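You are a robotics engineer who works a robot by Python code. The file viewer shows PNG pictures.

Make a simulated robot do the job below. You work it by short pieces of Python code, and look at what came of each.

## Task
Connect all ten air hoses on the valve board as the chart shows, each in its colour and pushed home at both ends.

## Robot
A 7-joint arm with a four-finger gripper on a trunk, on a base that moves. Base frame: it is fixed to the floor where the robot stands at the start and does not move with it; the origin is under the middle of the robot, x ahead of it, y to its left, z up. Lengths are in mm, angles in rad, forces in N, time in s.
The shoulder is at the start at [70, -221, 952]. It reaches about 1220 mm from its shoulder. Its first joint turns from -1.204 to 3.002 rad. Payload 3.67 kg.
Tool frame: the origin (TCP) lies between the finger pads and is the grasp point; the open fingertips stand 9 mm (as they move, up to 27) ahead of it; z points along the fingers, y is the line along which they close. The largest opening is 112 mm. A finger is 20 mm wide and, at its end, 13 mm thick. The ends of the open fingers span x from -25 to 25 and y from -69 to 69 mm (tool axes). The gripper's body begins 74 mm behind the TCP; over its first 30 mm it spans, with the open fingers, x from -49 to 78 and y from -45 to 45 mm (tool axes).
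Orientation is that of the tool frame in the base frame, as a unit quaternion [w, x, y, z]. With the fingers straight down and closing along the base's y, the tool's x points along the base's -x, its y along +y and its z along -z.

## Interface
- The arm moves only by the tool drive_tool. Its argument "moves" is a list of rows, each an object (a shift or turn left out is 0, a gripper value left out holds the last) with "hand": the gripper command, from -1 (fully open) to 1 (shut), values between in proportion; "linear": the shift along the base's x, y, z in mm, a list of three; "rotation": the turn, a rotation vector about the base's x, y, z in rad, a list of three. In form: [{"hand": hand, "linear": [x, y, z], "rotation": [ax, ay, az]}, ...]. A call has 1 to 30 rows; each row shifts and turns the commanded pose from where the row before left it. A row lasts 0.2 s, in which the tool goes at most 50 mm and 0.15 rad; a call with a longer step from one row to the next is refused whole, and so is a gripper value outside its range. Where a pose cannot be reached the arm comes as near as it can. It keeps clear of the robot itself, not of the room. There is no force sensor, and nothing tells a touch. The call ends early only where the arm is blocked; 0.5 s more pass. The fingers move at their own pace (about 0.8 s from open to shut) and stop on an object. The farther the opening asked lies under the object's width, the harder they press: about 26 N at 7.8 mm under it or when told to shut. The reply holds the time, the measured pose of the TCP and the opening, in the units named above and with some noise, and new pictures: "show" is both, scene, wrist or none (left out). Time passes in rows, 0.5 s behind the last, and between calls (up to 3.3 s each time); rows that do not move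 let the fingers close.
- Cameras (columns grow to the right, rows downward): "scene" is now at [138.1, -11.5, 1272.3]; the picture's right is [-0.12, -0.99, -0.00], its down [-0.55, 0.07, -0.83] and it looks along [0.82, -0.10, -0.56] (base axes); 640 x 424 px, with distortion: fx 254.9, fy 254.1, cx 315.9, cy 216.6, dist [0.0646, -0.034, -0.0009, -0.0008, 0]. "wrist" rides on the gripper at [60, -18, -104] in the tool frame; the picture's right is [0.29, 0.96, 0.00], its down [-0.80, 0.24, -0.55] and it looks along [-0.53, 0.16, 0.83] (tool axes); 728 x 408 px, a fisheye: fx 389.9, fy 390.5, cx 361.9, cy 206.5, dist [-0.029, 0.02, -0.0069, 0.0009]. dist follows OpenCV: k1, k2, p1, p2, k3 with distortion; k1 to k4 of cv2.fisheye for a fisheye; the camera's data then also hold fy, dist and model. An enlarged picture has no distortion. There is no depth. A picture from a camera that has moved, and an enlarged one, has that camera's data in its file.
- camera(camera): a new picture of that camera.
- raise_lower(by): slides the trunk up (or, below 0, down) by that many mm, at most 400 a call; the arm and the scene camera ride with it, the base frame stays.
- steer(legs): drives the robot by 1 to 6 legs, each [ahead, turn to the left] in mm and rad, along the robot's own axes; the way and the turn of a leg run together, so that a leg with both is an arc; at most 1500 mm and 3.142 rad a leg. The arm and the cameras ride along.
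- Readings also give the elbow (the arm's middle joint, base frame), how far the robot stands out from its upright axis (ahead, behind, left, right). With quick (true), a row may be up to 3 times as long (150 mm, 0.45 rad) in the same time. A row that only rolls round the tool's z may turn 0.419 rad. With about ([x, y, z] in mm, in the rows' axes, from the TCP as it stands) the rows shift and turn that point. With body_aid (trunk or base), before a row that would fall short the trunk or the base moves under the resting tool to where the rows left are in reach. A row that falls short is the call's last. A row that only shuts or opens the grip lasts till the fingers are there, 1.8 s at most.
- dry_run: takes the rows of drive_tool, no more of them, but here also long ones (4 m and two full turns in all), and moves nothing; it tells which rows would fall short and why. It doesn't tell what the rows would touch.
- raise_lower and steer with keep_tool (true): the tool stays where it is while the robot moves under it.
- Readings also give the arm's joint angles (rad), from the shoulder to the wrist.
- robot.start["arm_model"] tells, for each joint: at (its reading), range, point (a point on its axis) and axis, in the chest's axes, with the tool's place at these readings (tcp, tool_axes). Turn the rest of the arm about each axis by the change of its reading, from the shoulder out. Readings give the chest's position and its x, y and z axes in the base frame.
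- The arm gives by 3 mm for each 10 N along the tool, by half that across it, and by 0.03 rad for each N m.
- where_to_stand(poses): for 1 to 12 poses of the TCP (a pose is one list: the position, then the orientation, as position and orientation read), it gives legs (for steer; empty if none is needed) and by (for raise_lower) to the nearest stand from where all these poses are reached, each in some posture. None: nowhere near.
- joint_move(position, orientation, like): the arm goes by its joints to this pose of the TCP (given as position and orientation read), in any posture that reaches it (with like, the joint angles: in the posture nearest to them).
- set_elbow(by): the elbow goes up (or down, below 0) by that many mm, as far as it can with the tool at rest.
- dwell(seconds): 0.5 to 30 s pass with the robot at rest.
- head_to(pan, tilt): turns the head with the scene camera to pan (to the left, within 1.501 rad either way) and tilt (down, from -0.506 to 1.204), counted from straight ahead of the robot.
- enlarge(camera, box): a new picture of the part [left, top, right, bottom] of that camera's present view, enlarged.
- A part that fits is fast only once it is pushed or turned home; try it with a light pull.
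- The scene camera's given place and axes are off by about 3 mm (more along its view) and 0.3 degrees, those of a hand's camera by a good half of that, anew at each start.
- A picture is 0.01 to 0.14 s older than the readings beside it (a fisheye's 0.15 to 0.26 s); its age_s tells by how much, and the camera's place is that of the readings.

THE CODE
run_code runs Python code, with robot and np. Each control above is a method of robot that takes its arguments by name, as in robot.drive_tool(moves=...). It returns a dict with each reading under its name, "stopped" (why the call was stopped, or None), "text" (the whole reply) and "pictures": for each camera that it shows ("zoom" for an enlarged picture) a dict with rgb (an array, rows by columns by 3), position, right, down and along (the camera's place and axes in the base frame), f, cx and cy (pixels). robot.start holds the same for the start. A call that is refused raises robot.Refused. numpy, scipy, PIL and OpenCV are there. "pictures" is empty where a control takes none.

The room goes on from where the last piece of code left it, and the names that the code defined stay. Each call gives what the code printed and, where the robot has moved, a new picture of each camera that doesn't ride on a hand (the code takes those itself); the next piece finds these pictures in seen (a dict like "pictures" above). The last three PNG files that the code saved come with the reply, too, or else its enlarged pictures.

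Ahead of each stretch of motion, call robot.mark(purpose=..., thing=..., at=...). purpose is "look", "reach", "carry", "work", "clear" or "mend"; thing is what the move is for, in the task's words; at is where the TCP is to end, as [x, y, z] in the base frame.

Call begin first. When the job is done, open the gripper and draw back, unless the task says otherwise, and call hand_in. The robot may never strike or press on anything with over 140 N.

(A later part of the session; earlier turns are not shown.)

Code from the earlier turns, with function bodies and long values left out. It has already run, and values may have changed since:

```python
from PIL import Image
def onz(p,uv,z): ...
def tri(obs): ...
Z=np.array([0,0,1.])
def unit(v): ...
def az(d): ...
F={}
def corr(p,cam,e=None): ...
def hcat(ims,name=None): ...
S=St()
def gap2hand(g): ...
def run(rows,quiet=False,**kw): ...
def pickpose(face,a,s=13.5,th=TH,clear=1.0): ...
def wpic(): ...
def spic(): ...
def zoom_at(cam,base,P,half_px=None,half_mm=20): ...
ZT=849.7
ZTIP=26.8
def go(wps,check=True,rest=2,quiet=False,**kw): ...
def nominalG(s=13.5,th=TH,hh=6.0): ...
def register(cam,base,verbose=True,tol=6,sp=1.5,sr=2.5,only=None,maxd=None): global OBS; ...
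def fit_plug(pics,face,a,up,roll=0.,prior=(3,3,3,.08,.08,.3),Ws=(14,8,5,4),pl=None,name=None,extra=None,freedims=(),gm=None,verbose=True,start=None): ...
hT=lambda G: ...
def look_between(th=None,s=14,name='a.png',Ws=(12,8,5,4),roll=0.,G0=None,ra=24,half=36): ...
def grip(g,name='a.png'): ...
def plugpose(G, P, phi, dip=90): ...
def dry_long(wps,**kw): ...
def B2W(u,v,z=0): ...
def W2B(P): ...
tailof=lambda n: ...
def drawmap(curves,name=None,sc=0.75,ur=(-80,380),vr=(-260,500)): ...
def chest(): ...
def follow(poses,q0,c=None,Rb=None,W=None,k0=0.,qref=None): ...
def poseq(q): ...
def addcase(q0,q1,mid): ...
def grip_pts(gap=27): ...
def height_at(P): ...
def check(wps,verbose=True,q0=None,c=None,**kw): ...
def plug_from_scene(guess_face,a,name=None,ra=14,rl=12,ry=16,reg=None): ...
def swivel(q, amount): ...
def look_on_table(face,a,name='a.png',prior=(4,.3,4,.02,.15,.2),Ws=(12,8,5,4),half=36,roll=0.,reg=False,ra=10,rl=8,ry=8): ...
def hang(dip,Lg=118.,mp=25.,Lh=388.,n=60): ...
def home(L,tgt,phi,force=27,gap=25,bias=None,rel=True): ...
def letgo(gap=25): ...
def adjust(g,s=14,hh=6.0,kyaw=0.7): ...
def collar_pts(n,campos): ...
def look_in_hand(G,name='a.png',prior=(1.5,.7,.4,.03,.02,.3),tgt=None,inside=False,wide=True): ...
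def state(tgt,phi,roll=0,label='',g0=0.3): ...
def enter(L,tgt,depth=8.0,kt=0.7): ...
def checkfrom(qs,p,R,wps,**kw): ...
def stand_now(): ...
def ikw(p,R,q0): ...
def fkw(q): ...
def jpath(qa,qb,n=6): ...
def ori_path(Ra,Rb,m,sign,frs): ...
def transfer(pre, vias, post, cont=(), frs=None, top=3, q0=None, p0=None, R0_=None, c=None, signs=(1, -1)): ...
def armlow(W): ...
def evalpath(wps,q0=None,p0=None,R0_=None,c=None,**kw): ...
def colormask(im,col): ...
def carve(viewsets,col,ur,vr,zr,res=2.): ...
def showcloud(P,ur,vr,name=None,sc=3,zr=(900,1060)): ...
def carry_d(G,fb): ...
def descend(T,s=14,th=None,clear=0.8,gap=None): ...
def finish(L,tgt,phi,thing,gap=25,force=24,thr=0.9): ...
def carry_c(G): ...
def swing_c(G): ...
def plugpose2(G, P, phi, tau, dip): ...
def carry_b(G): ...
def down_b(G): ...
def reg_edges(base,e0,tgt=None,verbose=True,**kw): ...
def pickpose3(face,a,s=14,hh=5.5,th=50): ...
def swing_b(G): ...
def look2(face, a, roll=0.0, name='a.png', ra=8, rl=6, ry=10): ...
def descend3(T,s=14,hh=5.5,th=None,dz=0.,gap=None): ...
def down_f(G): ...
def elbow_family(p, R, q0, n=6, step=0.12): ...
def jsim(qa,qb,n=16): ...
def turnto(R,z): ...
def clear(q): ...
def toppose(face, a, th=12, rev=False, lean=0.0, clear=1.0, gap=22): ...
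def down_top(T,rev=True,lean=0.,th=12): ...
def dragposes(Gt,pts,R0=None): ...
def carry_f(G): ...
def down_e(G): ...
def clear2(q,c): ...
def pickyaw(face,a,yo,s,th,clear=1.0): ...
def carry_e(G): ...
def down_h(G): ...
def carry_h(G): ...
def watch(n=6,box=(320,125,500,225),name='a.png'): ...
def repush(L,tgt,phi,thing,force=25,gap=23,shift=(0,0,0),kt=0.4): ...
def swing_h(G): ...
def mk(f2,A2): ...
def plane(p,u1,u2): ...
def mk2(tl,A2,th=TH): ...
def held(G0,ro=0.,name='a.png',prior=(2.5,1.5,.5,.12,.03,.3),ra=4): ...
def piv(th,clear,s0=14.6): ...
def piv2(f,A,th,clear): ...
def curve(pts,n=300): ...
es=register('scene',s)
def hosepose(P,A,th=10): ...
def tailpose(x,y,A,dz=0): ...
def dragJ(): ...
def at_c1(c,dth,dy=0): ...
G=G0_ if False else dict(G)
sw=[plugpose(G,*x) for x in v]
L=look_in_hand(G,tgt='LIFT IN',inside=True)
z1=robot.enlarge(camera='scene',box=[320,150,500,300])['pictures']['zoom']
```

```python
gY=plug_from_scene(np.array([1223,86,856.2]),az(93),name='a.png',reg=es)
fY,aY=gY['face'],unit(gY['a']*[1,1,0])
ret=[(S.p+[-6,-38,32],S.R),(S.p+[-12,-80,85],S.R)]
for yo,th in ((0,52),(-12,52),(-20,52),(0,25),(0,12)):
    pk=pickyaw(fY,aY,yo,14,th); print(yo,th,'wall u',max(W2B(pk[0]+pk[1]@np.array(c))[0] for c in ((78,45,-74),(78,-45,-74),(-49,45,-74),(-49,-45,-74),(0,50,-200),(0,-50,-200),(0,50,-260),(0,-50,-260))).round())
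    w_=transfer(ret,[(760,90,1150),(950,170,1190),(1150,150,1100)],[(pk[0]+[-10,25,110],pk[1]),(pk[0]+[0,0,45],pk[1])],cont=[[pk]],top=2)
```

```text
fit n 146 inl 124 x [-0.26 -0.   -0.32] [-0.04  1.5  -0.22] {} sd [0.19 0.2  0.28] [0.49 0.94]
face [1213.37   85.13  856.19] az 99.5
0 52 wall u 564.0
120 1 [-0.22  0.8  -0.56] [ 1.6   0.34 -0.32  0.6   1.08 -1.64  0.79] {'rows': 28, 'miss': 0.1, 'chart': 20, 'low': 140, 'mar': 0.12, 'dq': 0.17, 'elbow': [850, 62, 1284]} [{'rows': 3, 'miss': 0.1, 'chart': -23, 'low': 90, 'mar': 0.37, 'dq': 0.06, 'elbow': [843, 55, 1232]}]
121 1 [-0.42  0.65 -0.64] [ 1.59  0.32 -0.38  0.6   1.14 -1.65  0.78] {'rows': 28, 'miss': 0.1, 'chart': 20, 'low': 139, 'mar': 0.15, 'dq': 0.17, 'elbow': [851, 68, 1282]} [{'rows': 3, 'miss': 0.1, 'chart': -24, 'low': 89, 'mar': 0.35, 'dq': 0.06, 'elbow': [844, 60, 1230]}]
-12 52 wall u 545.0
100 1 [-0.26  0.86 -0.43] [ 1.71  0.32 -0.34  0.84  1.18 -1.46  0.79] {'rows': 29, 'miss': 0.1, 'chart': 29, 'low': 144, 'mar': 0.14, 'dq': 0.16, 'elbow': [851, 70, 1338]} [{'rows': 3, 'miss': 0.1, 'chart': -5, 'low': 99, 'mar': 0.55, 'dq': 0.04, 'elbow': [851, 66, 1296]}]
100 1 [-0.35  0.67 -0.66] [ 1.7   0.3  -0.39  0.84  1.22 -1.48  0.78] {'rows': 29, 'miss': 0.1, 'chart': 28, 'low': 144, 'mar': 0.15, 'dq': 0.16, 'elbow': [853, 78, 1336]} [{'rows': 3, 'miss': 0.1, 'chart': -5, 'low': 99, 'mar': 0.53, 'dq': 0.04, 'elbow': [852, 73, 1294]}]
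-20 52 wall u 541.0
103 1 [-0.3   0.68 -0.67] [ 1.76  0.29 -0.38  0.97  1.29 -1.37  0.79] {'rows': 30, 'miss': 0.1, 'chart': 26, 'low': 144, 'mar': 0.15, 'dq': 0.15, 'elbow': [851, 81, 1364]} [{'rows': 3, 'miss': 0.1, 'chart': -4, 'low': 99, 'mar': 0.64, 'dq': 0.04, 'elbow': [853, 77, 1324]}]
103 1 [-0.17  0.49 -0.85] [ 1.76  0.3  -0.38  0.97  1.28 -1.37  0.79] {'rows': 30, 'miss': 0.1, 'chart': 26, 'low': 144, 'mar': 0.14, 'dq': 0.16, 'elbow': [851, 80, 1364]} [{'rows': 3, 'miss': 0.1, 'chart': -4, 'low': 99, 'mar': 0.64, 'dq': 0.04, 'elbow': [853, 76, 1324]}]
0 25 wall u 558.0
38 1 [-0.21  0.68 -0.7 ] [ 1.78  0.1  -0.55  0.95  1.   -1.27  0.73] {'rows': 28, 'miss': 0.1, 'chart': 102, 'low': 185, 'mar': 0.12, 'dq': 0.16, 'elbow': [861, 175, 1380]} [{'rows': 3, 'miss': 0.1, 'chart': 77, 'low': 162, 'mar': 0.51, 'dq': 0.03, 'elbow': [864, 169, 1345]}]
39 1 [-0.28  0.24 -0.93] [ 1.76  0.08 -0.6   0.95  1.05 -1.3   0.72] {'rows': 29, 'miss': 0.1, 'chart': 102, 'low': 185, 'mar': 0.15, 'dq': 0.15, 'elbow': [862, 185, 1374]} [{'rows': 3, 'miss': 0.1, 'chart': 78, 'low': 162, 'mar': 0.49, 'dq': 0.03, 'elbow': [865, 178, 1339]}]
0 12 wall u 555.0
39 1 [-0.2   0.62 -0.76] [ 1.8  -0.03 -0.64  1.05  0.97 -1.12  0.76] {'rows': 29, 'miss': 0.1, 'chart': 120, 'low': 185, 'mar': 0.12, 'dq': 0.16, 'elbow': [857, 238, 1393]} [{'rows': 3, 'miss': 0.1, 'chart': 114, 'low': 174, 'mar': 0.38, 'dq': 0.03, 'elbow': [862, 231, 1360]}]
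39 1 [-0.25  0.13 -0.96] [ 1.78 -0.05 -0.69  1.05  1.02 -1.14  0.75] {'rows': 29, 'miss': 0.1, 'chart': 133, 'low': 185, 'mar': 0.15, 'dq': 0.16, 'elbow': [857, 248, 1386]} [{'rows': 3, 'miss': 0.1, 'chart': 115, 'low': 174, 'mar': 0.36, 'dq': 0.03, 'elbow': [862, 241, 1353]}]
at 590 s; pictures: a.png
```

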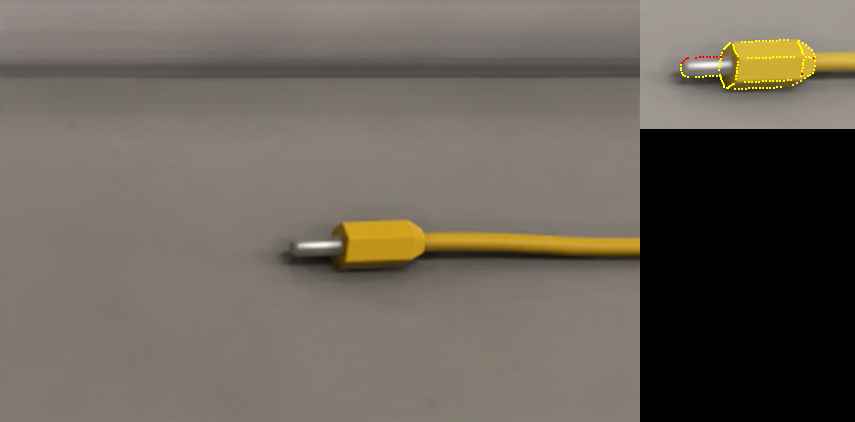

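```python
pk=pickpose(fY,aY,s=14,th=25); fY2=np.array([1228,300,856.2]); aY2=az(88)
contY=[pk,pickpose(fY2,aY2,s=14,th=30,clear=3),pickpose(fY2,aY2,s=14,th=56)]
ret=[(S.p+[-8,-38,32],S.R),(S.p+[-16,-82,88],S.R)]
w_=transfer(ret,[(735,70,1160),(950,170,1200),(1150,150,1100)],[(pk[0]+[-10,15,110],pk[1]),(pk[0]+[0,0,45],pk[1])],cont=[contY],top=3)
print(dry_long(w_+contY))
robot.mark(purpose='clear',thing='black hose 4A - LIFT IN',at=ret[-1][0].tolist())
go(ret,v=26,rest=0)
z1=robot.enlarge(camera='scene',box=[320,150,500,300])['pictures']['zoom']; Image.fromarray(z1['rgb']).point(lambda v:int(255*(v/255)**0.8)).resize((1280,844),Image.LANCZOS).save('b.png')
w=wpic(); Image.fromarray(w['rgb']).point(lambda v:int(255*(v/255)**0.8)).save('a.png')
```

```text
48 1 [-0.28  0.24 -0.93] [ 1.76  0.08 -0.61  0.95  1.06 -1.3   0.71] {'rows': 29, 'miss': 0.1, 'chart': 102, 'low': 185, 'mar': 0.12, 'dq': 0.16, 'elbow': [862, 187, 1372]} [{'rows': 11, 'miss': 0.1, 'chart': 82, 'low': 86, 'mar': 0.32, 'dq': 0.07, 'elbow': [866, 189, 1322]}]
48 1 [-0.39  0.48 -0.78] [ 1.76  0.08 -0.61  0.95  1.06 -1.3   0.71] {'rows': 29, 'miss': 0.1, 'chart': 102, 'low': 185, 'mar': 0.13, 'dq': 0.16, 'elbow': [862, 186, 1373]} [{'rows': 11, 'miss': 0.1, 'chart': 82, 'low': 86, 'mar': 0.32, 'dq': 0.07, 'elbow': [866, 189, 1322]}]
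50 1 [-0.66  0.4  -0.64] [ 1.75  0.06 -0.66  0.95  1.11 -1.32  0.7 ] {'rows': 31, 'miss': 0.1, 'chart': 102, 'low': 185, 'mar': 0.14, 'dq': 0.16, 'elbow': [863, 196, 1366]} [{'rows': 11, 'miss': 0.1, 'chart': 83, 'low': 86, 'mar': 0.29, 'dq': 0.07, 'elbow': [866, 200, 1318]}]
(42, 2, 'every row is in reach')
t 591.6 pos [684.4, 85.0, 1018.2] err [1.03 1.36 2.51] [-4.08  2.53 -0.03] gap 23.1 q [ 2.84  0.84 -0.51  2.37 -0.04 -0.52 -2.33] elbow [517.3, -192.9, 1613.1] chest z 1304.7
at 592 s; pictures: scene, b.png, a.png
```

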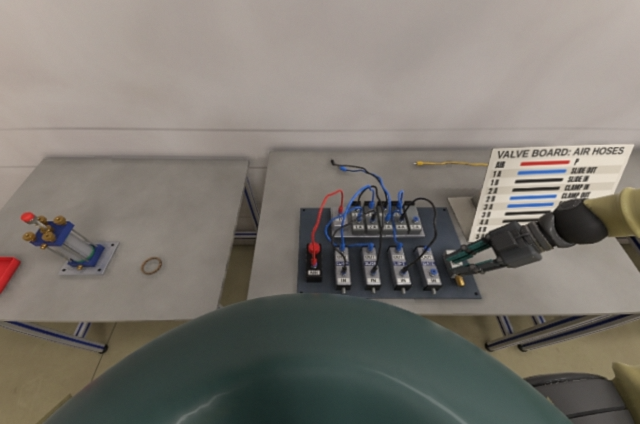

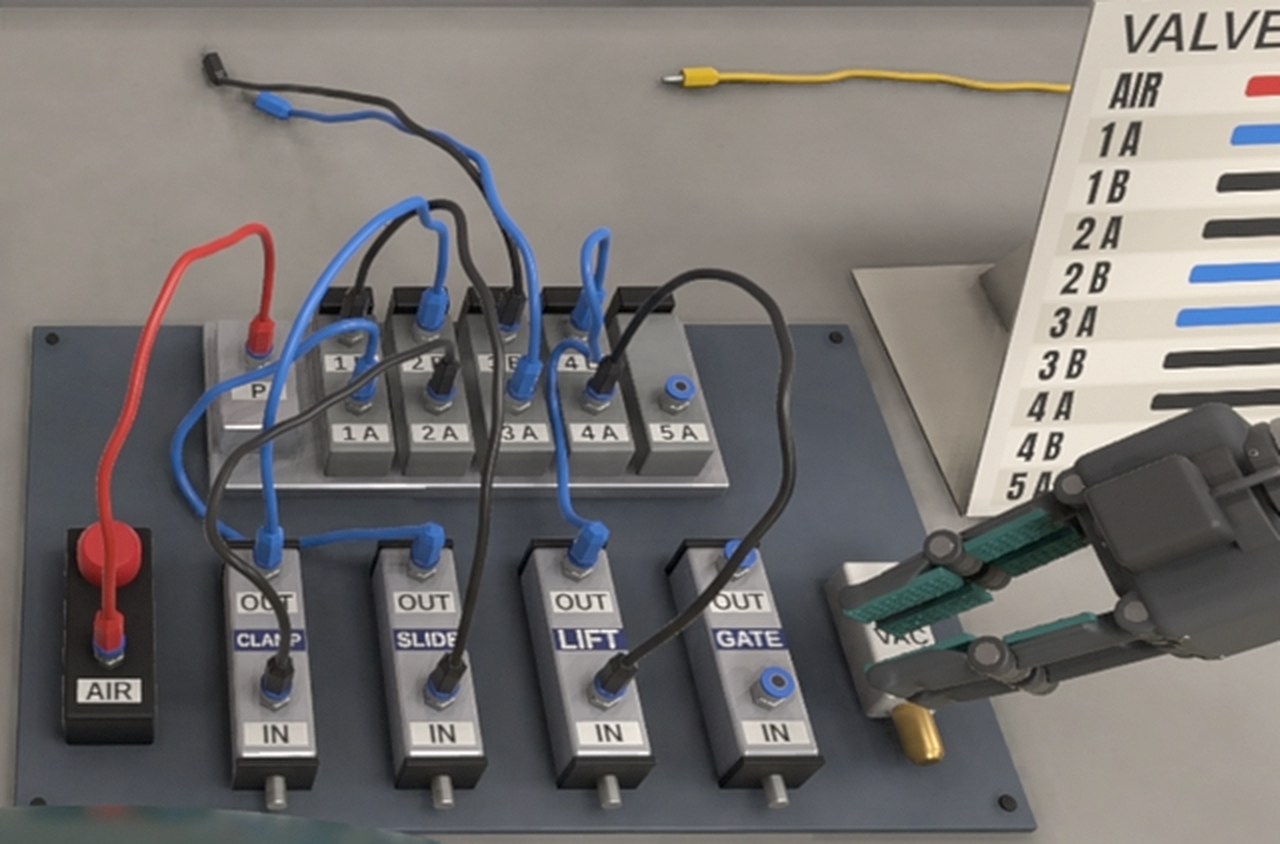

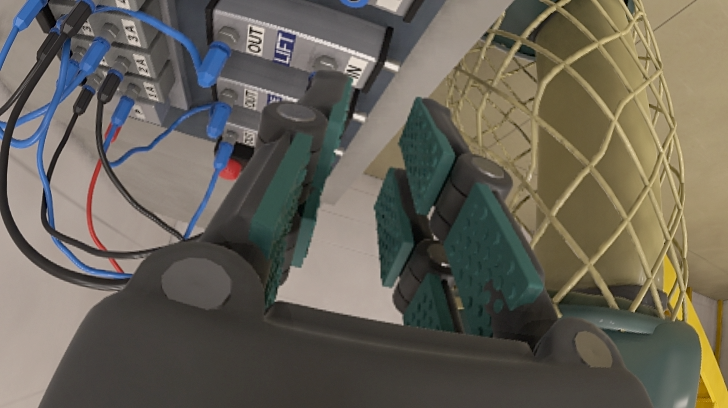

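```python
cg=corr(z1,'s',es); cw=corr(w,'w',np.zeros(6))
SP=curve([(612,355),(640,310),(680,278),(720,272),(760,292),(785,340),(785,400),(789,470),(775,515),(735,565),(690,615),(632,660)])/2
garch=[]
for u in ((62,25),(40,58),(16,108),(4,170),(15,232),(50,268),(118,286)):
    b=sorted([(tri([(cg,p_),(cw,u)])+(p_,)) for p_ in SP],key=lambda o:o[1][0])[:60]; seen_=[]
    for X,res,p_ in b:
        if res[0]<2.5 and all(np.linalg.norm(p_-q)>25 for q in seen_): seen_.append(p_); print(u,(p_*2).round(),X.round(),res)
robot.mark(purpose='reach',thing='yellow hose 5A - VAC, first plug',at=pk[0].tolist())
S.hand=gap2hand(27)
```

```text
(62, 25) [785. 404.] [827. 116. 982.] [0.23, 0.23]
(62, 25) [612. 355.] [882. 188. 940.] [0.62, 0.62]
(40, 58) [627. 327.] [881. 187. 968.] [0.11, 0.11]
(40, 58) [785. 381.] [831. 121. 998.] [0.17, 0.17]
(16, 108) [786. 347.] [ 834.  128. 1021.] [0.06, 0.06]
(16, 108) [656. 294.] [ 875.  183. 1005.] [0.22, 0.22]
(4, 170) [776. 313.] [ 835.  143. 1046.] [0.03, 0.03]
(4, 170) [692. 274.] [ 859.  178. 1042.] [0.05, 0.05]
(15, 232) [764. 296.] [ 825.  158. 1069.] [0.03, 0.03]
(15, 232) [716. 272.] [ 837.  179. 1070.] [0.09, 0.09]
(50, 268) [675. 281.] [ 819.  204. 1081.] [0.09, 0.09]
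(50, 268) [782. 329.] [ 799.  157. 1078.] [0.09, 0.09]
(118, 286) [616. 347.] [ 780.  233. 1077.] [0.16, 0.16]
(118, 286) [785. 396.] [ 764.  159. 1074.] [0.17, 0.17]
at 592 s; pictures: none, as the robot has not moved
```

```python
go(w_[2:])
T=look_on_table(fY,aY,ra=10,rl=8,ry=12)
```

```text
t 598.4 pos [1212.6, 83.7, 932.1] err [-1.21  1.2   1.55] [ 3.22 -6.26  0.93] gap 26.5 q [ 1.77  0.08 -0.6   0.96  1.06 -1.29  0.71] elbow [860.8, 184.2, 1376.7] chest z 1304.7
fit n 142 inl 137 x [ 0.62 -0.14  0.2 ] [-0.68 -0.28  2.07] {} sd [0.05 0.27 0.05] [0.6  0.18]
face [1212.35   84.58  855.94] az 99.8 dip 0.7 tool-cmd [-0.8   0.44 -0.5 ] [ 0.59 -3.1   3.42]
at 598 s; pictures: scene, a.png
```

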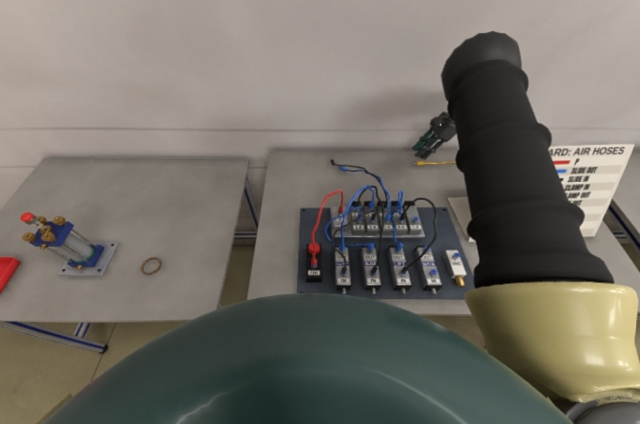

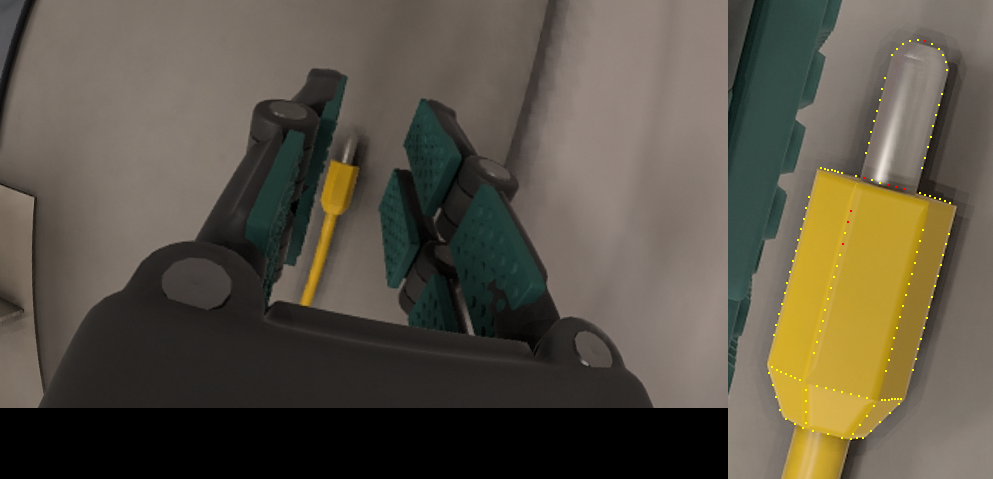

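```python
descend(T,s=14,th=25,clear=1.3,gap=23)
run([{'hand':1.0},{'hand':1.0}],quiet=True)
G=held(nominalG(14,25,5.3),prior=(2.5,1.5,.5,.05,.03,.3),name=None); print(S.last['finger_gap'])
assert S.last['finger_gap']>12.5 and 10<G['s']<18
zc=(S.p+S.R@[-25,0,ZTIP])[2]-ZT-(6.5-G['hh']); print('zc',zc)
fY=T['g']['face']; fY2=np.array([1218,305,856.2]); aY2=az(90)
robot.mark(purpose='carry',thing='yellow hose 5A - VAC, draw it clear of the chart',at=pickpose(fY2,aY2,s=14,th=25)[0].tolist())
go([pickpose(fY*.85+fY2*.15,az(96),s=G['s'],th=25,clear=5+zc),pickpose(fY*.15+fY2*.85,az(91),s=G['s'],th=25,clear=5+zc),pickpose(fY2,aY2,s=G['s'],th=25,clear=6.5-G['hh']+0.6+zc)],rest=0,quiet=True)
run([{'hand':gap2hand(23)}],quiet=True)
robot.mark(purpose='reach',thing='yellow hose 5A - VAC, slanted grip',at=pickpose(fY2,aY2,s=14,th=57)[0].tolist())
go([pickpose(fY2,aY2,s=14,th=40,clear=3.5+zc),pickpose(fY2,aY2,s=14,th=57,clear=1.6+zc)],rest=2)
TH=57; g=look_between(s=14,ra=10)
```

```text
t 599.9 pos [1212.8, 82.8, 887.2] err [-0.8   1.29  0.84] [ 3.8  -9.36 -0.47] gap 23.0 q [ 1.71  0.09 -0.59  0.91  1.07 -1.27  0.71] elbow [864.1, 178.1, 1339.2] chest z 1301.1
fit n 85 inl 77 x [-0.07 -0.97  0.19] [-0.94  0.07  1.11] {} sd [0.1  0.61 0.12] [0.85 0.26]
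s 13.9 hh 4.4 y -0.2 th 25.9 C2 under 31.1 base face [1212.71   84.94  856.53] a [-0.17  0.99 -0.02]
15.2
zc -0.30353264316651796
t 605.3 pos [1217.3, 283.3, 889.4] err [-0.7   1.16  2.84] [ 1.37 -4.29 -3.94] gap 22.9 q [ 1.66  0.09 -0.29  0.92  1.37 -1.36  0.76] elbow [865.8, 192.3, 1326.1] chest z 1315.0
fit n 154 inl 142 x [ 0.56 -1.71  0.06] [ 0.28 -0.68  0.42] {} sd [0.27 0.49 0.08] [0.57 0.17]
s 14.6  axis over C1 4.0  y -0.2  th 56.7  yaw -0.7  C2 under face 12.9  C1 z 851.5
at 605 s; pictures: scene, a.png
```

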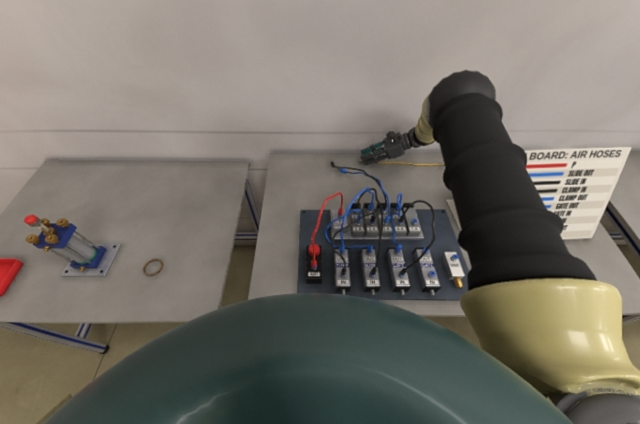

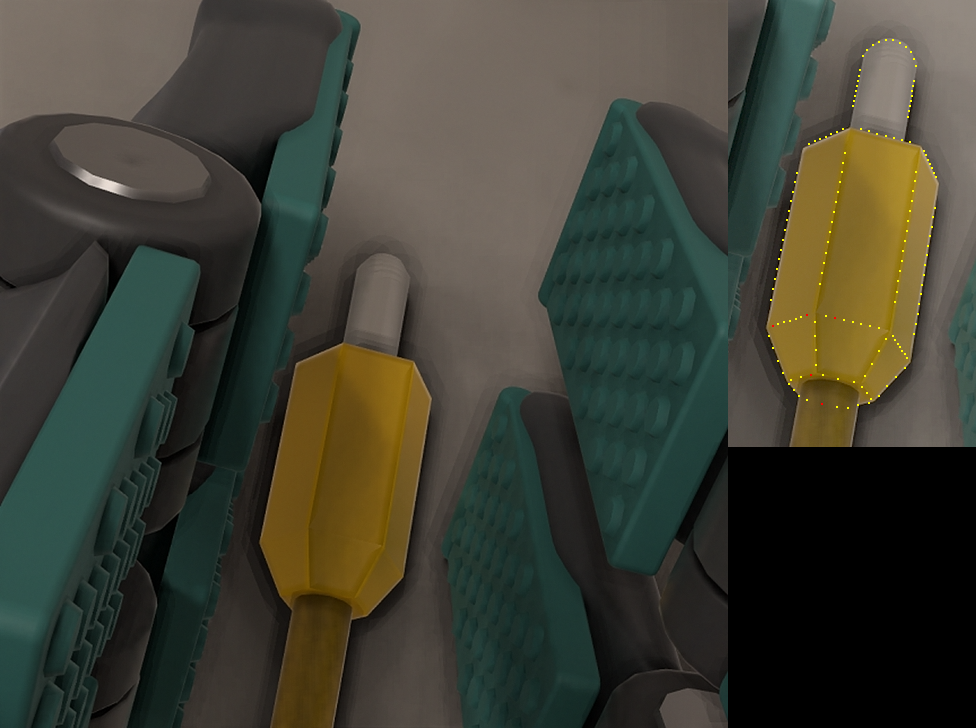

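```python
adjust(g,14,5.9)
g['face']=nominalG(14,57,5.5)['face']
G=grip(g); G['face']=G['face']*[1,0,1]; G['a']=unit(G['a']*[1,0,1])
fnow=S.p+S.R@G['face']
for phi in (200,215,235):
    v=[(fnow+[-3,25,35],90,3),((1205,420,985),92,16),((1185,490,1075),100,28),((1130,440,1130),125,40),((1050,290,1120),165,56),((965,170,1060),phi-10,76),((892,140,1000),phi,88),((880,143.5,975),phi,90),(F['5A']+[0,0,24],phi,90)]
    sw=[plugpose(G,*x) for x in v]; c3,q3,i3=evalpath(sw); print(phi,i3,q3[-1],dry_long(sw))
    print('max u',max(W2B(p+R@np.array(c))[0] for p,R in sw for c in ((78,45,-74),(78,-45,-74),(-49,45,-74),(-49,-45,-74),(0,50,-200),(0,-50,-200),(0,50,-270),(0,-50,-270),(-50,0,-270),(50,0,-270))).round())
```

```text
t 605.9 pos [1218.5, 284.6, 885.6] err [0.68 1.87 0.97] [ 1.37 -4.29 -3.94] gap 22.9 q [ 1.65  0.09 -0.29  0.92  1.37 -1.35  0.76] elbow [866.2, 190.9, 1322.0] chest z 1315.0
t 606.7 pos [1217.2, 283.9, 885.9] err [-0.62  1.17  1.27] [ 1.37 -4.29 -3.94] gap 15.2 q [ 1.66  0.09 -0.29  0.92  1.37 -1.35  0.76] elbow [867.9, 191.9, 1322.2] chest z 1315.0
fit n 95 inl 86 x [-0.    0.47 -0.13] [-0.41  1.05  0.54] {} sd [0.25 0.46 0.1 ] [0.53 0.19]
s 15.0 hh 5.9 y -0.3 th 57.1 C2 under 12.2
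200 {'rows': 25, 'miss': 5.1, 'chart': 124, 'low': 96, 'mar': 0.0, 'dq': 0.23, 'elbow': [664, -132, 1573]} [ 2.41  0.75 -0.02  2.39  0.13  0.53 -1.04] (28, 1, 'every row is in reach')
max u 579.0
215 {'rows': 26, 'miss': 5.2, 'chart': 124, 'low': 97, 'mar': 0.0, 'dq': 0.21, 'elbow': [635, -167, 1562]} [ 2.46  0.83 -0.06  2.33  0.08  0.32 -1.3 ] (29, 1, 'every row is in reach')
max u 579.0
235 {'rows': 28, 'miss': 5.3, 'chart': 106, 'low': 97, 'mar': 0.0, 'dq': 0.19, 'elbow': [623, -179, 1557]} [ 2.48  0.86 -0.08  2.23  0.03  0.02 -1.57] (32, 2, 'every row is in reach')
max u 579.0
at 607 s; pictures: scene, a.png
```

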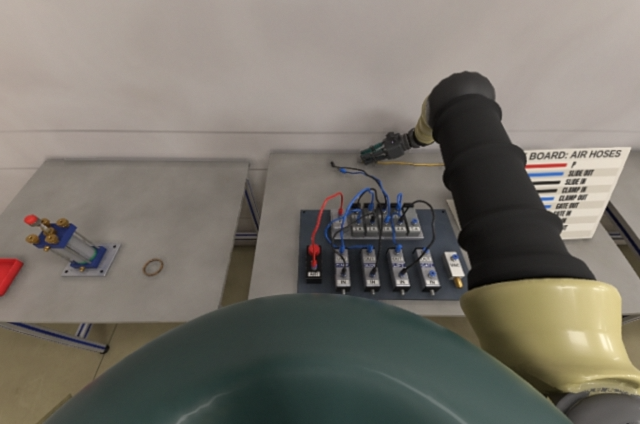

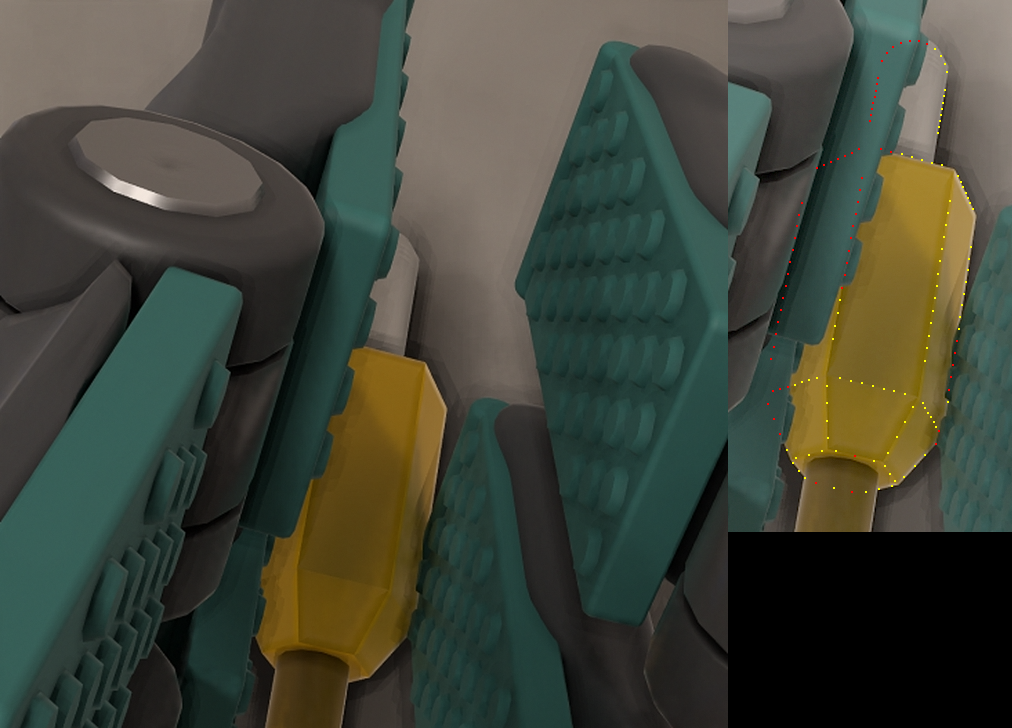

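```python
phi=212
v=[(fnow+[-3,25,35],90,3),((1205,415,980),92,16),((1185,485,1065),100,28),((1130,440,1125),125,40),((1050,290,1120),165,56),((965,170,1085),phi-10,74),((890,138,1030),phi,88),((880,143.5,980),phi,90),(F['5A']+[0,0,24],phi,90)]
sw=[plugpose(G,*x) for x in v]; print(evalpath(sw[:3])[2],evalpath(sw)[2])
robot.mark(purpose='carry',thing='yellow hose 5A - VAC',at=sw[-1][0].tolist())
go(sw[:3],v=34,rest=1)
z1=robot.enlarge(camera='scene',box=[290,90,490,240])['pictures']['zoom']; Image.fromarray(z1['rgb']).point(lambda v:int(255*(v/255)**0.8)).resize((1280,844),Image.LANCZOS).save('b.png')
```

```text
{'rows': 9, 'miss': 0.1, 'chart': 123, 'low': 95, 'mar': 0.03, 'dq': 0.07, 'elbow': [775, 411, 1510]} {'rows': 26, 'miss': 5.5, 'chart': 124, 'low': 97, 'mar': 0.0, 'dq': 0.22, 'elbow': [638, -164, 1562]}
t 609.6 pos [1184.5, 480.4, 1105.0] err [-1.75  2.51  2.63] [ 2.75 -3.78 -1.45] gap 15.2 q [ 2.11 -0.21 -0.15  1.16  0.87 -1.11  1.15] elbow [784.7, 347.1, 1539.4] chest z 1307.9
at 610 s; pictures: scene, b.png
```

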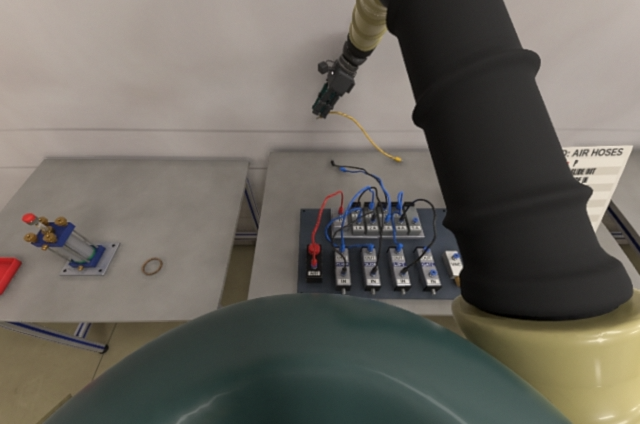

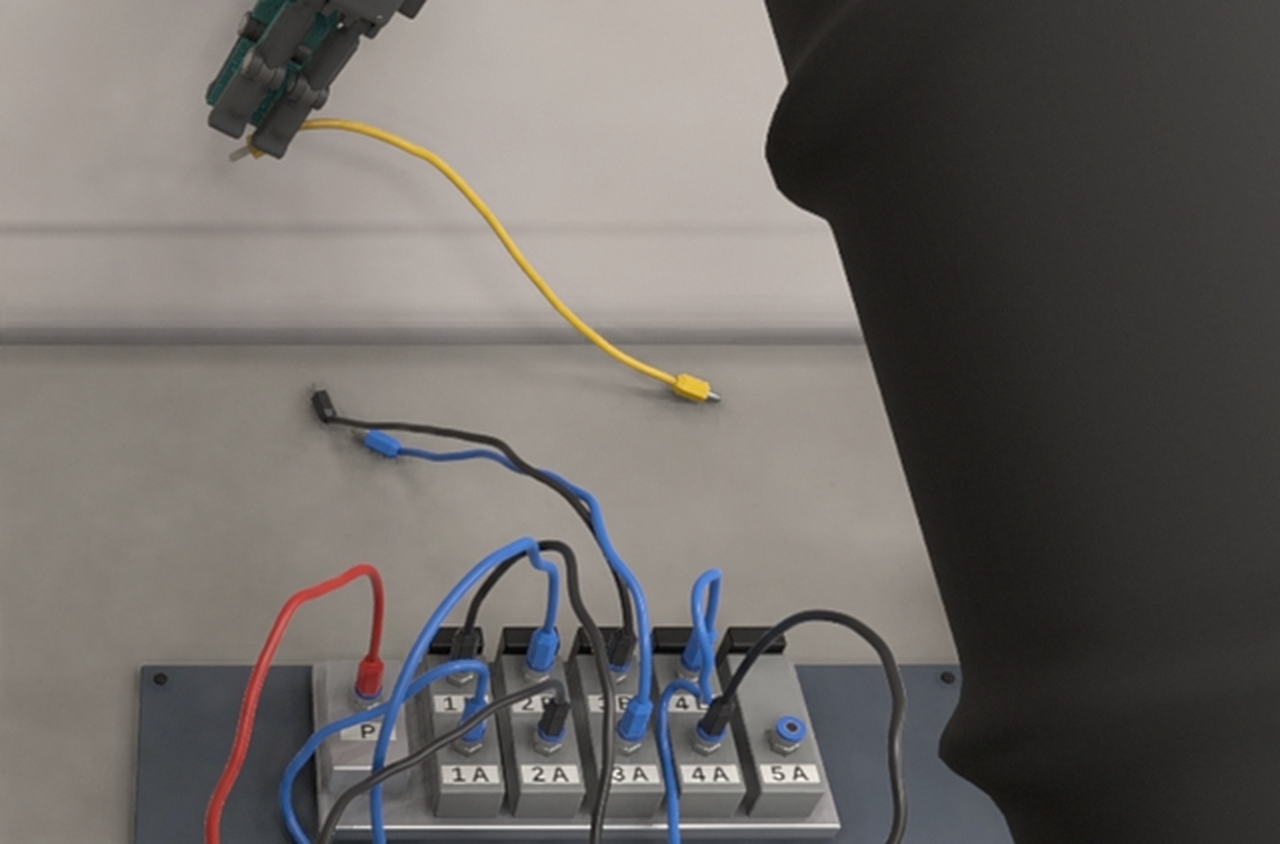

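```python
go(sw[3:],v=34,w=0.11)
L=look_in_hand(G,tgt='5A',prior=(1.5,1.2,.5,.05,.05,.3))
z1=robot.enlarge(camera='scene',box=[320,130,500,280])['pictures']['zoom']; Image.fromarray(z1['rgb']).point(lambda v:int(255*(v/255)**0.8)).resize((1280,844),Image.LANCZOS).save('b.png')
```

```text
t 615.4 pos [857.0, 129.7, 971.5] err [2.18 1.64 3.7 ] [-0.9   4.14 -0.91] gap 15.2 q [ 2.46  0.59 -0.16  2.35 -0.41  0.37 -0.61] elbow [676.0, -66.9, 1611.2] chest z 1301.3
edges ['LIFT OUT 10/17', '3A 4/5', '5A 31/35'] e [-0.09 -1.    1.45 -0.94  1.16 -2.9 ]
fit n 95 inl 74 x [ 0.38 -0.53 -0.11] [ 0.82 -0.61  1.85] {} sd [0.29 0.55 0.1 ] [0.55 0.2 ]
holes 0 tool-cmd [1.64 0.75 3.84] [-3.72  0.5   3.67] | tilt [-0.39 -1.17] th 56.3
tip - hole [ 1.93  0.53 15.19] face above collar 27.39
at 616 s; pictures: scene, a.png, b.png
```

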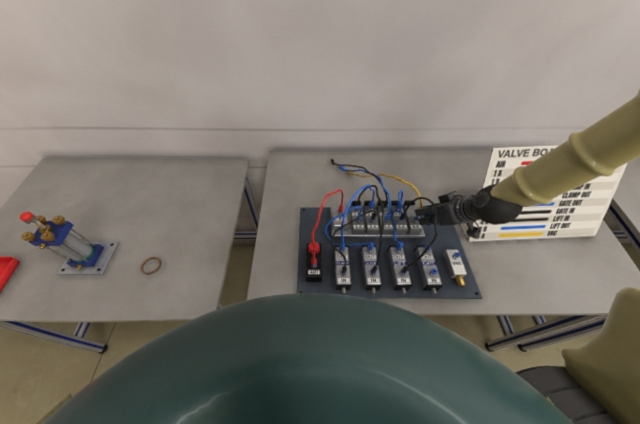

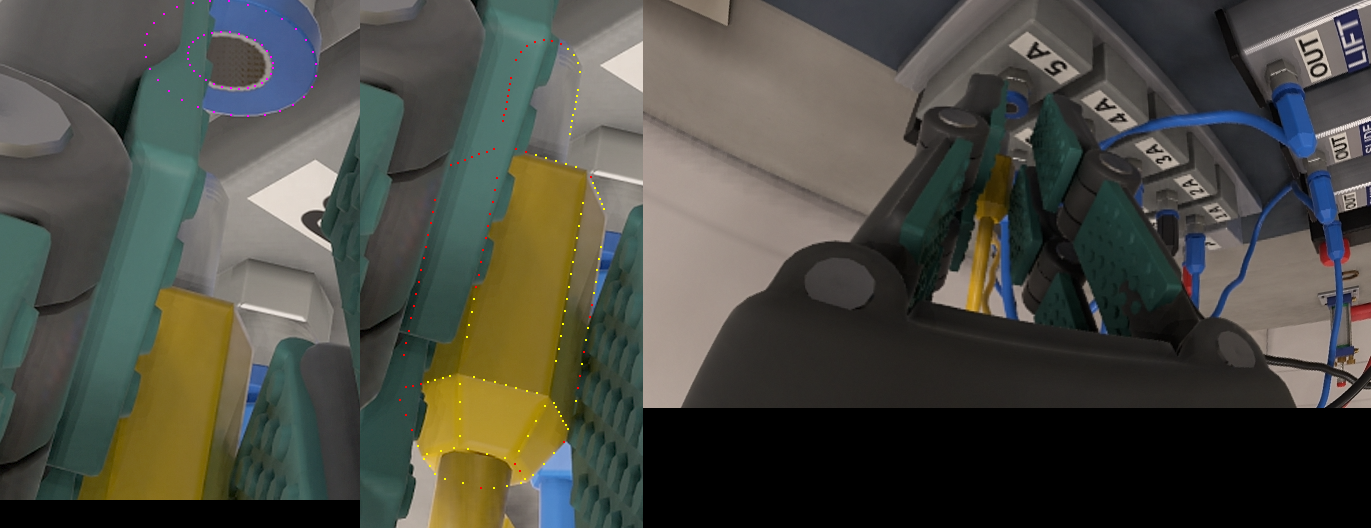

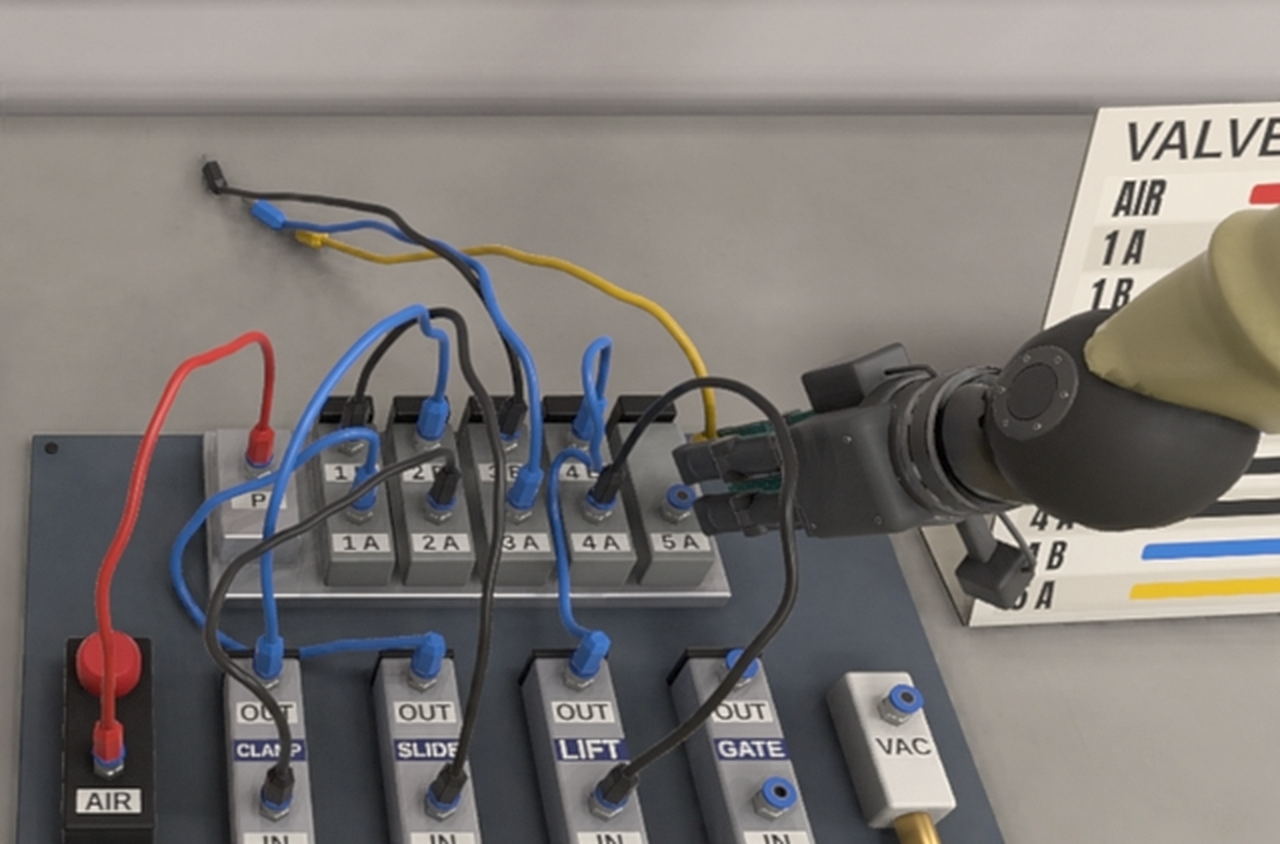

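```python
G['a']=L['g']['a']; G['roll']=L['g']['roll']
robot.mark(purpose='work',thing='yellow hose 5A - VAC, push the plug home',at=(S.p-[0,0,27]).tolist())
enter(L,'5A'); L=look_in_hand(G,tgt='5A',inside=True)
```

```text
t 618.0 pos [854.9, 127.7, 950.8] err [2.19 0.69 2.74] [-1.77 -1.72 -6.69] gap 15.2 q [ 2.41  0.62 -0.15  2.35 -0.43  0.42 -0.62] elbow [681.7, -80.0, 1587.8] chest z 1301.3
edges ['SLIDE OUT 22/30', 'LIFT OUT 20/31', '2A 18/21', '3A 0/0', '4A 0/0', '5A 25/30'] e [-0.73 -0.79  1.33 -1.08 -0.05  2.43]
fit n 80 inl 72 x [ 0.2  -0.21 -0.18] [-0.22 -0.1  -0.1 ] {} sd [0.24 0.46 0.1 ] [0.58 0.24]
holes 0 tool-cmd [1.19 0.69 4.38] [ 0.3  -3.29 -5.14] | tilt [ 0.34 -0.09] th 56.5
tip - hole [-0.25 -0.19 -3.32] face above collar 8.88
at 618 s; pictures: scene, a.png
```

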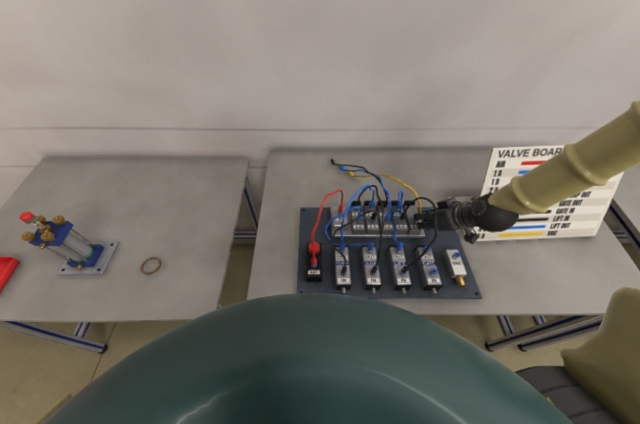

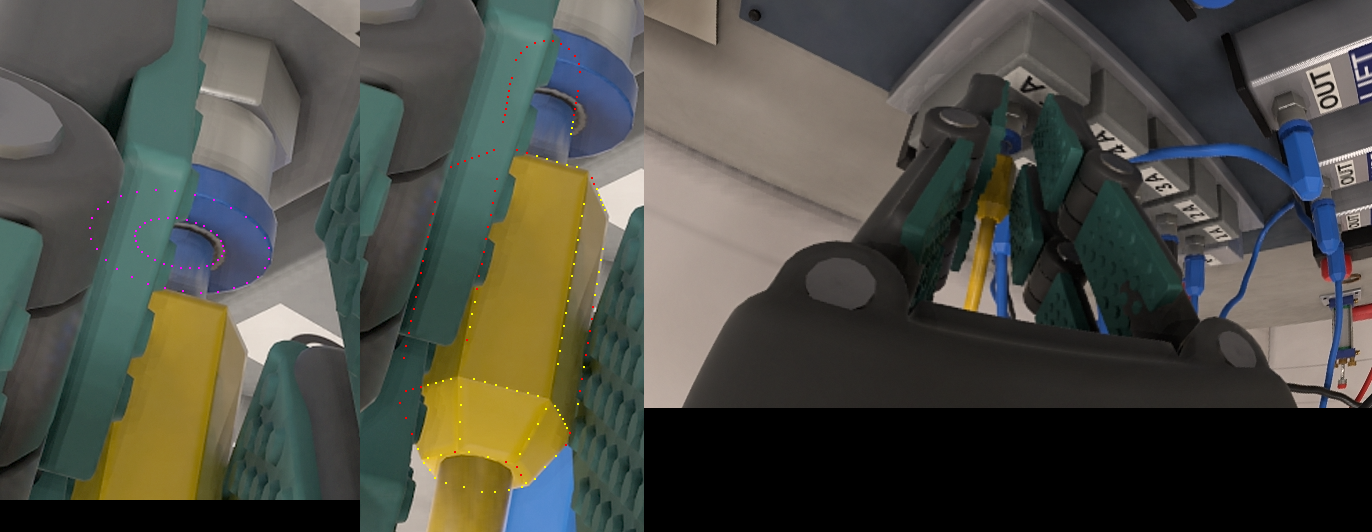

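```python
finish(L,'5A',212,'yellow hose 5A - VAC',gap=23,force=24,thr=0.6)
s=spic(); y=zoom_at('scene',s,np.array([1165,385,860.]),half_px=20); cy=corr(y,'s',es); Image.fromarray(y['rgb']).point(lambda v:int(255*(v/255)**0.75)).resize((1280,844),Image.LANCZOS).save('b.png')
```

```text
t 619.5 pos [854.5, 127.1, 942.5] err [ 0.55 -0.7   8.3 ] [  8.89 -14.7   -1.95] gap 15.2 q [ 2.39  0.62 -0.14  2.33 -0.43  0.42 -0.62] elbow [688.2, -78.2, 1583.6] chest z 1301.3
push gap 0.17 inl 71 tool-cmd [0.07 0.39 9.56] rot [  9.1  -18.29  -2.62] face in tool [-12.11  -0.43  36.41]
t 620.6 pos [855.1, 130.1, 941.2] err [2.18 2.71 2.02] [ 2.98  3.95 -2.53] gap 22.8 q [ 2.38  0.62 -0.14  2.33 -0.44  0.42 -0.62] elbow [691.2, -78.2, 1582.0] chest z 1301.2
released gap 0.10 inl 97 tool-cmd [0.51 2.2  1.94] rot [3.39 3.64 0.12] face in tool [-13.48  -2.24  34.09]
at 621 s; pictures: scene, a.png, b.png
```

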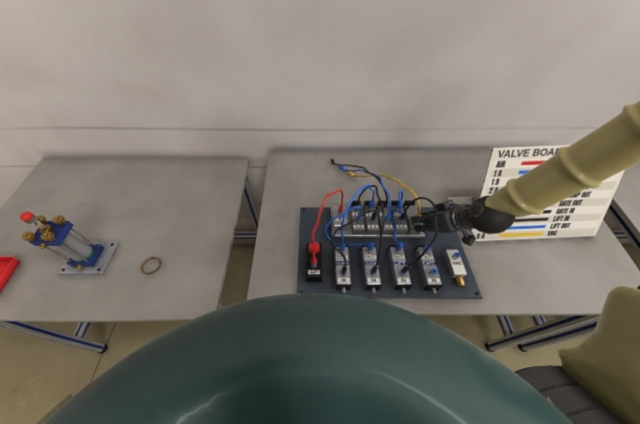

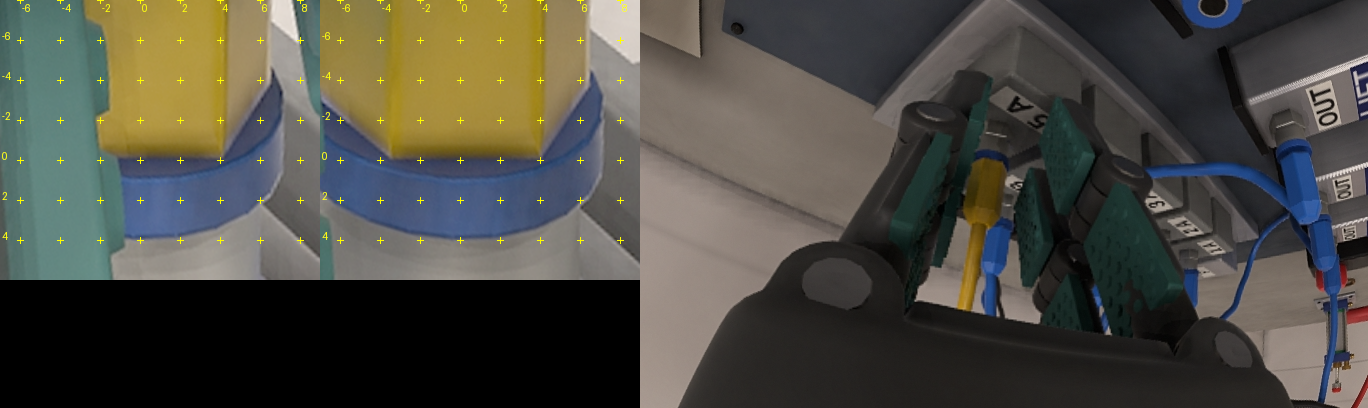

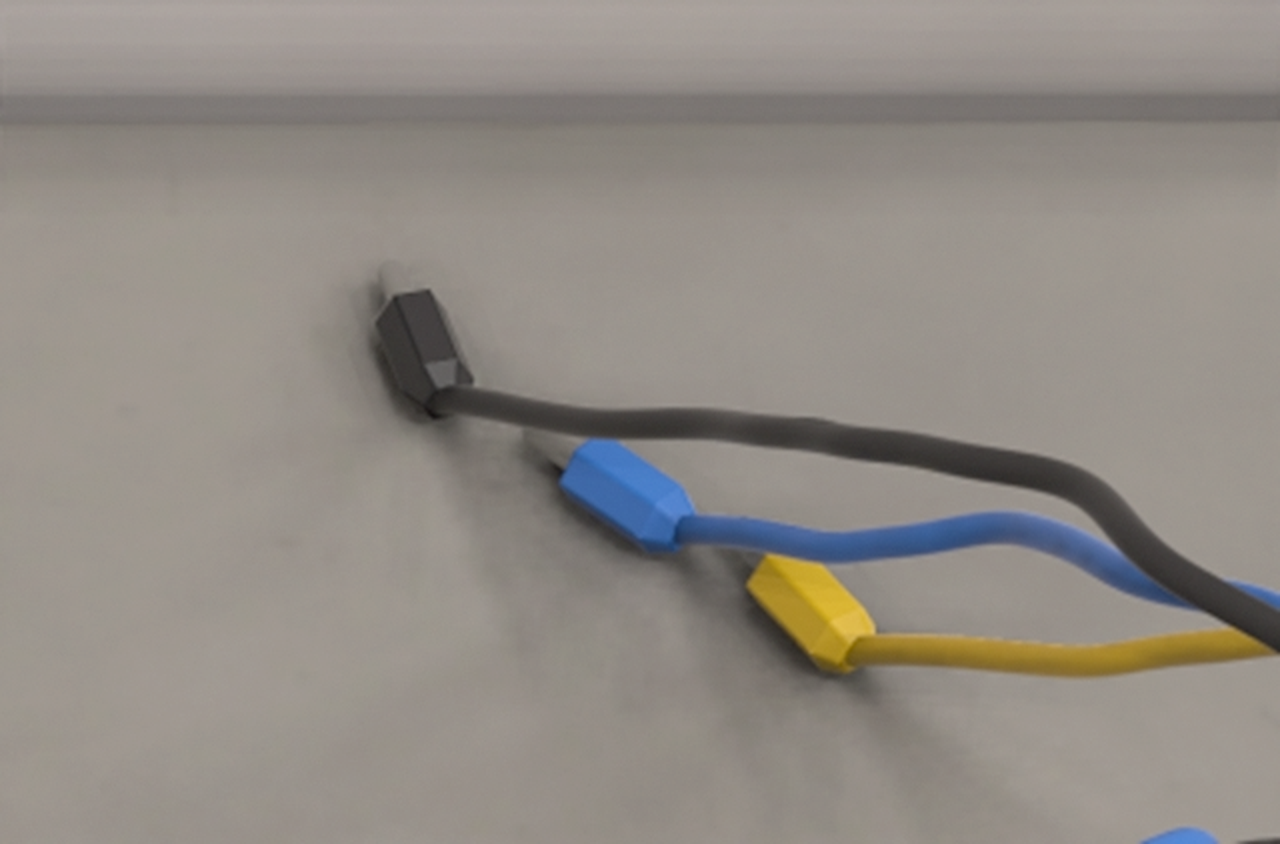

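```python
es=register('scene',s); cy=corr(y,'s',es); out={}
ims=[]
for n,(pf_,pt_) in dict(f=((403,308),(445,398)),e=((587,462),(675,530)),Y=((775,575),(850,652))).items():
    f_=onz(cy,np.array(pf_)/2,856.2); t_=onz(cy,np.array(pt_)/2,856.2); a_=unit(f_-t_)
    g_=fit_plug([cy],f_,a_,Z,name='',prior=(3,.3,3,.08,.15,.2),Ws=(8,5,4)); out[n]=g_; ims+=S.fitims
    print(n,g_['face'].round(1),'az',np.degrees(np.arctan2(g_['a'][1],g_['a'][0])).round(1),'dip',np.degrees(-g_['a'][2]).round(1),'tail',(g_['face']-26*g_['a']).round(),'tip',(g_['face']+15*g_['a']).round())
hcat([i.resize((i.width*3,i.height*3)) for i in ims],'a.png')
```

```text
reg scene 2 ['GATE IN', 'VAC'] e [ 0.18  0.23  0.02  0.4  -0.24  0.26] rms 0.07
fit n 137 inl 121 x [-2.35 -0.03 -0.22] [-0.54  2.08  6.18] {} sd [0.41 0.3  0.19] [0.95 0.65]
f [1195.8  434.8  856.1] az 20.0 dip 0.5 tail [1171.  426.  856.] tip [1210.  440.  856.]
fit n 134 inl 114 x [ 0.15 -0.01  0.1 ] [ 0.18 -2.97 -1.73] {} sd [0.34 0.3  0.31] [1.35 1.17]
e [1157.8  397.3  856.2] az 49.7 dip -0.2 tail [1141.  377.  856.] tip [1168.  409.  856.]
fit n 145 inl 137 x [0.81 0.01 1.03] [-0.15  0.67 -0.12] {} sd [0.32 0.3  0.25] [0.99 0.83]
Y [1132.4  359.   856.2] az 37.3 dip 0.2 tail [1112.  343.  856.] tip [1144.  368.  856.]
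at 621 s; pictures: a.png
```

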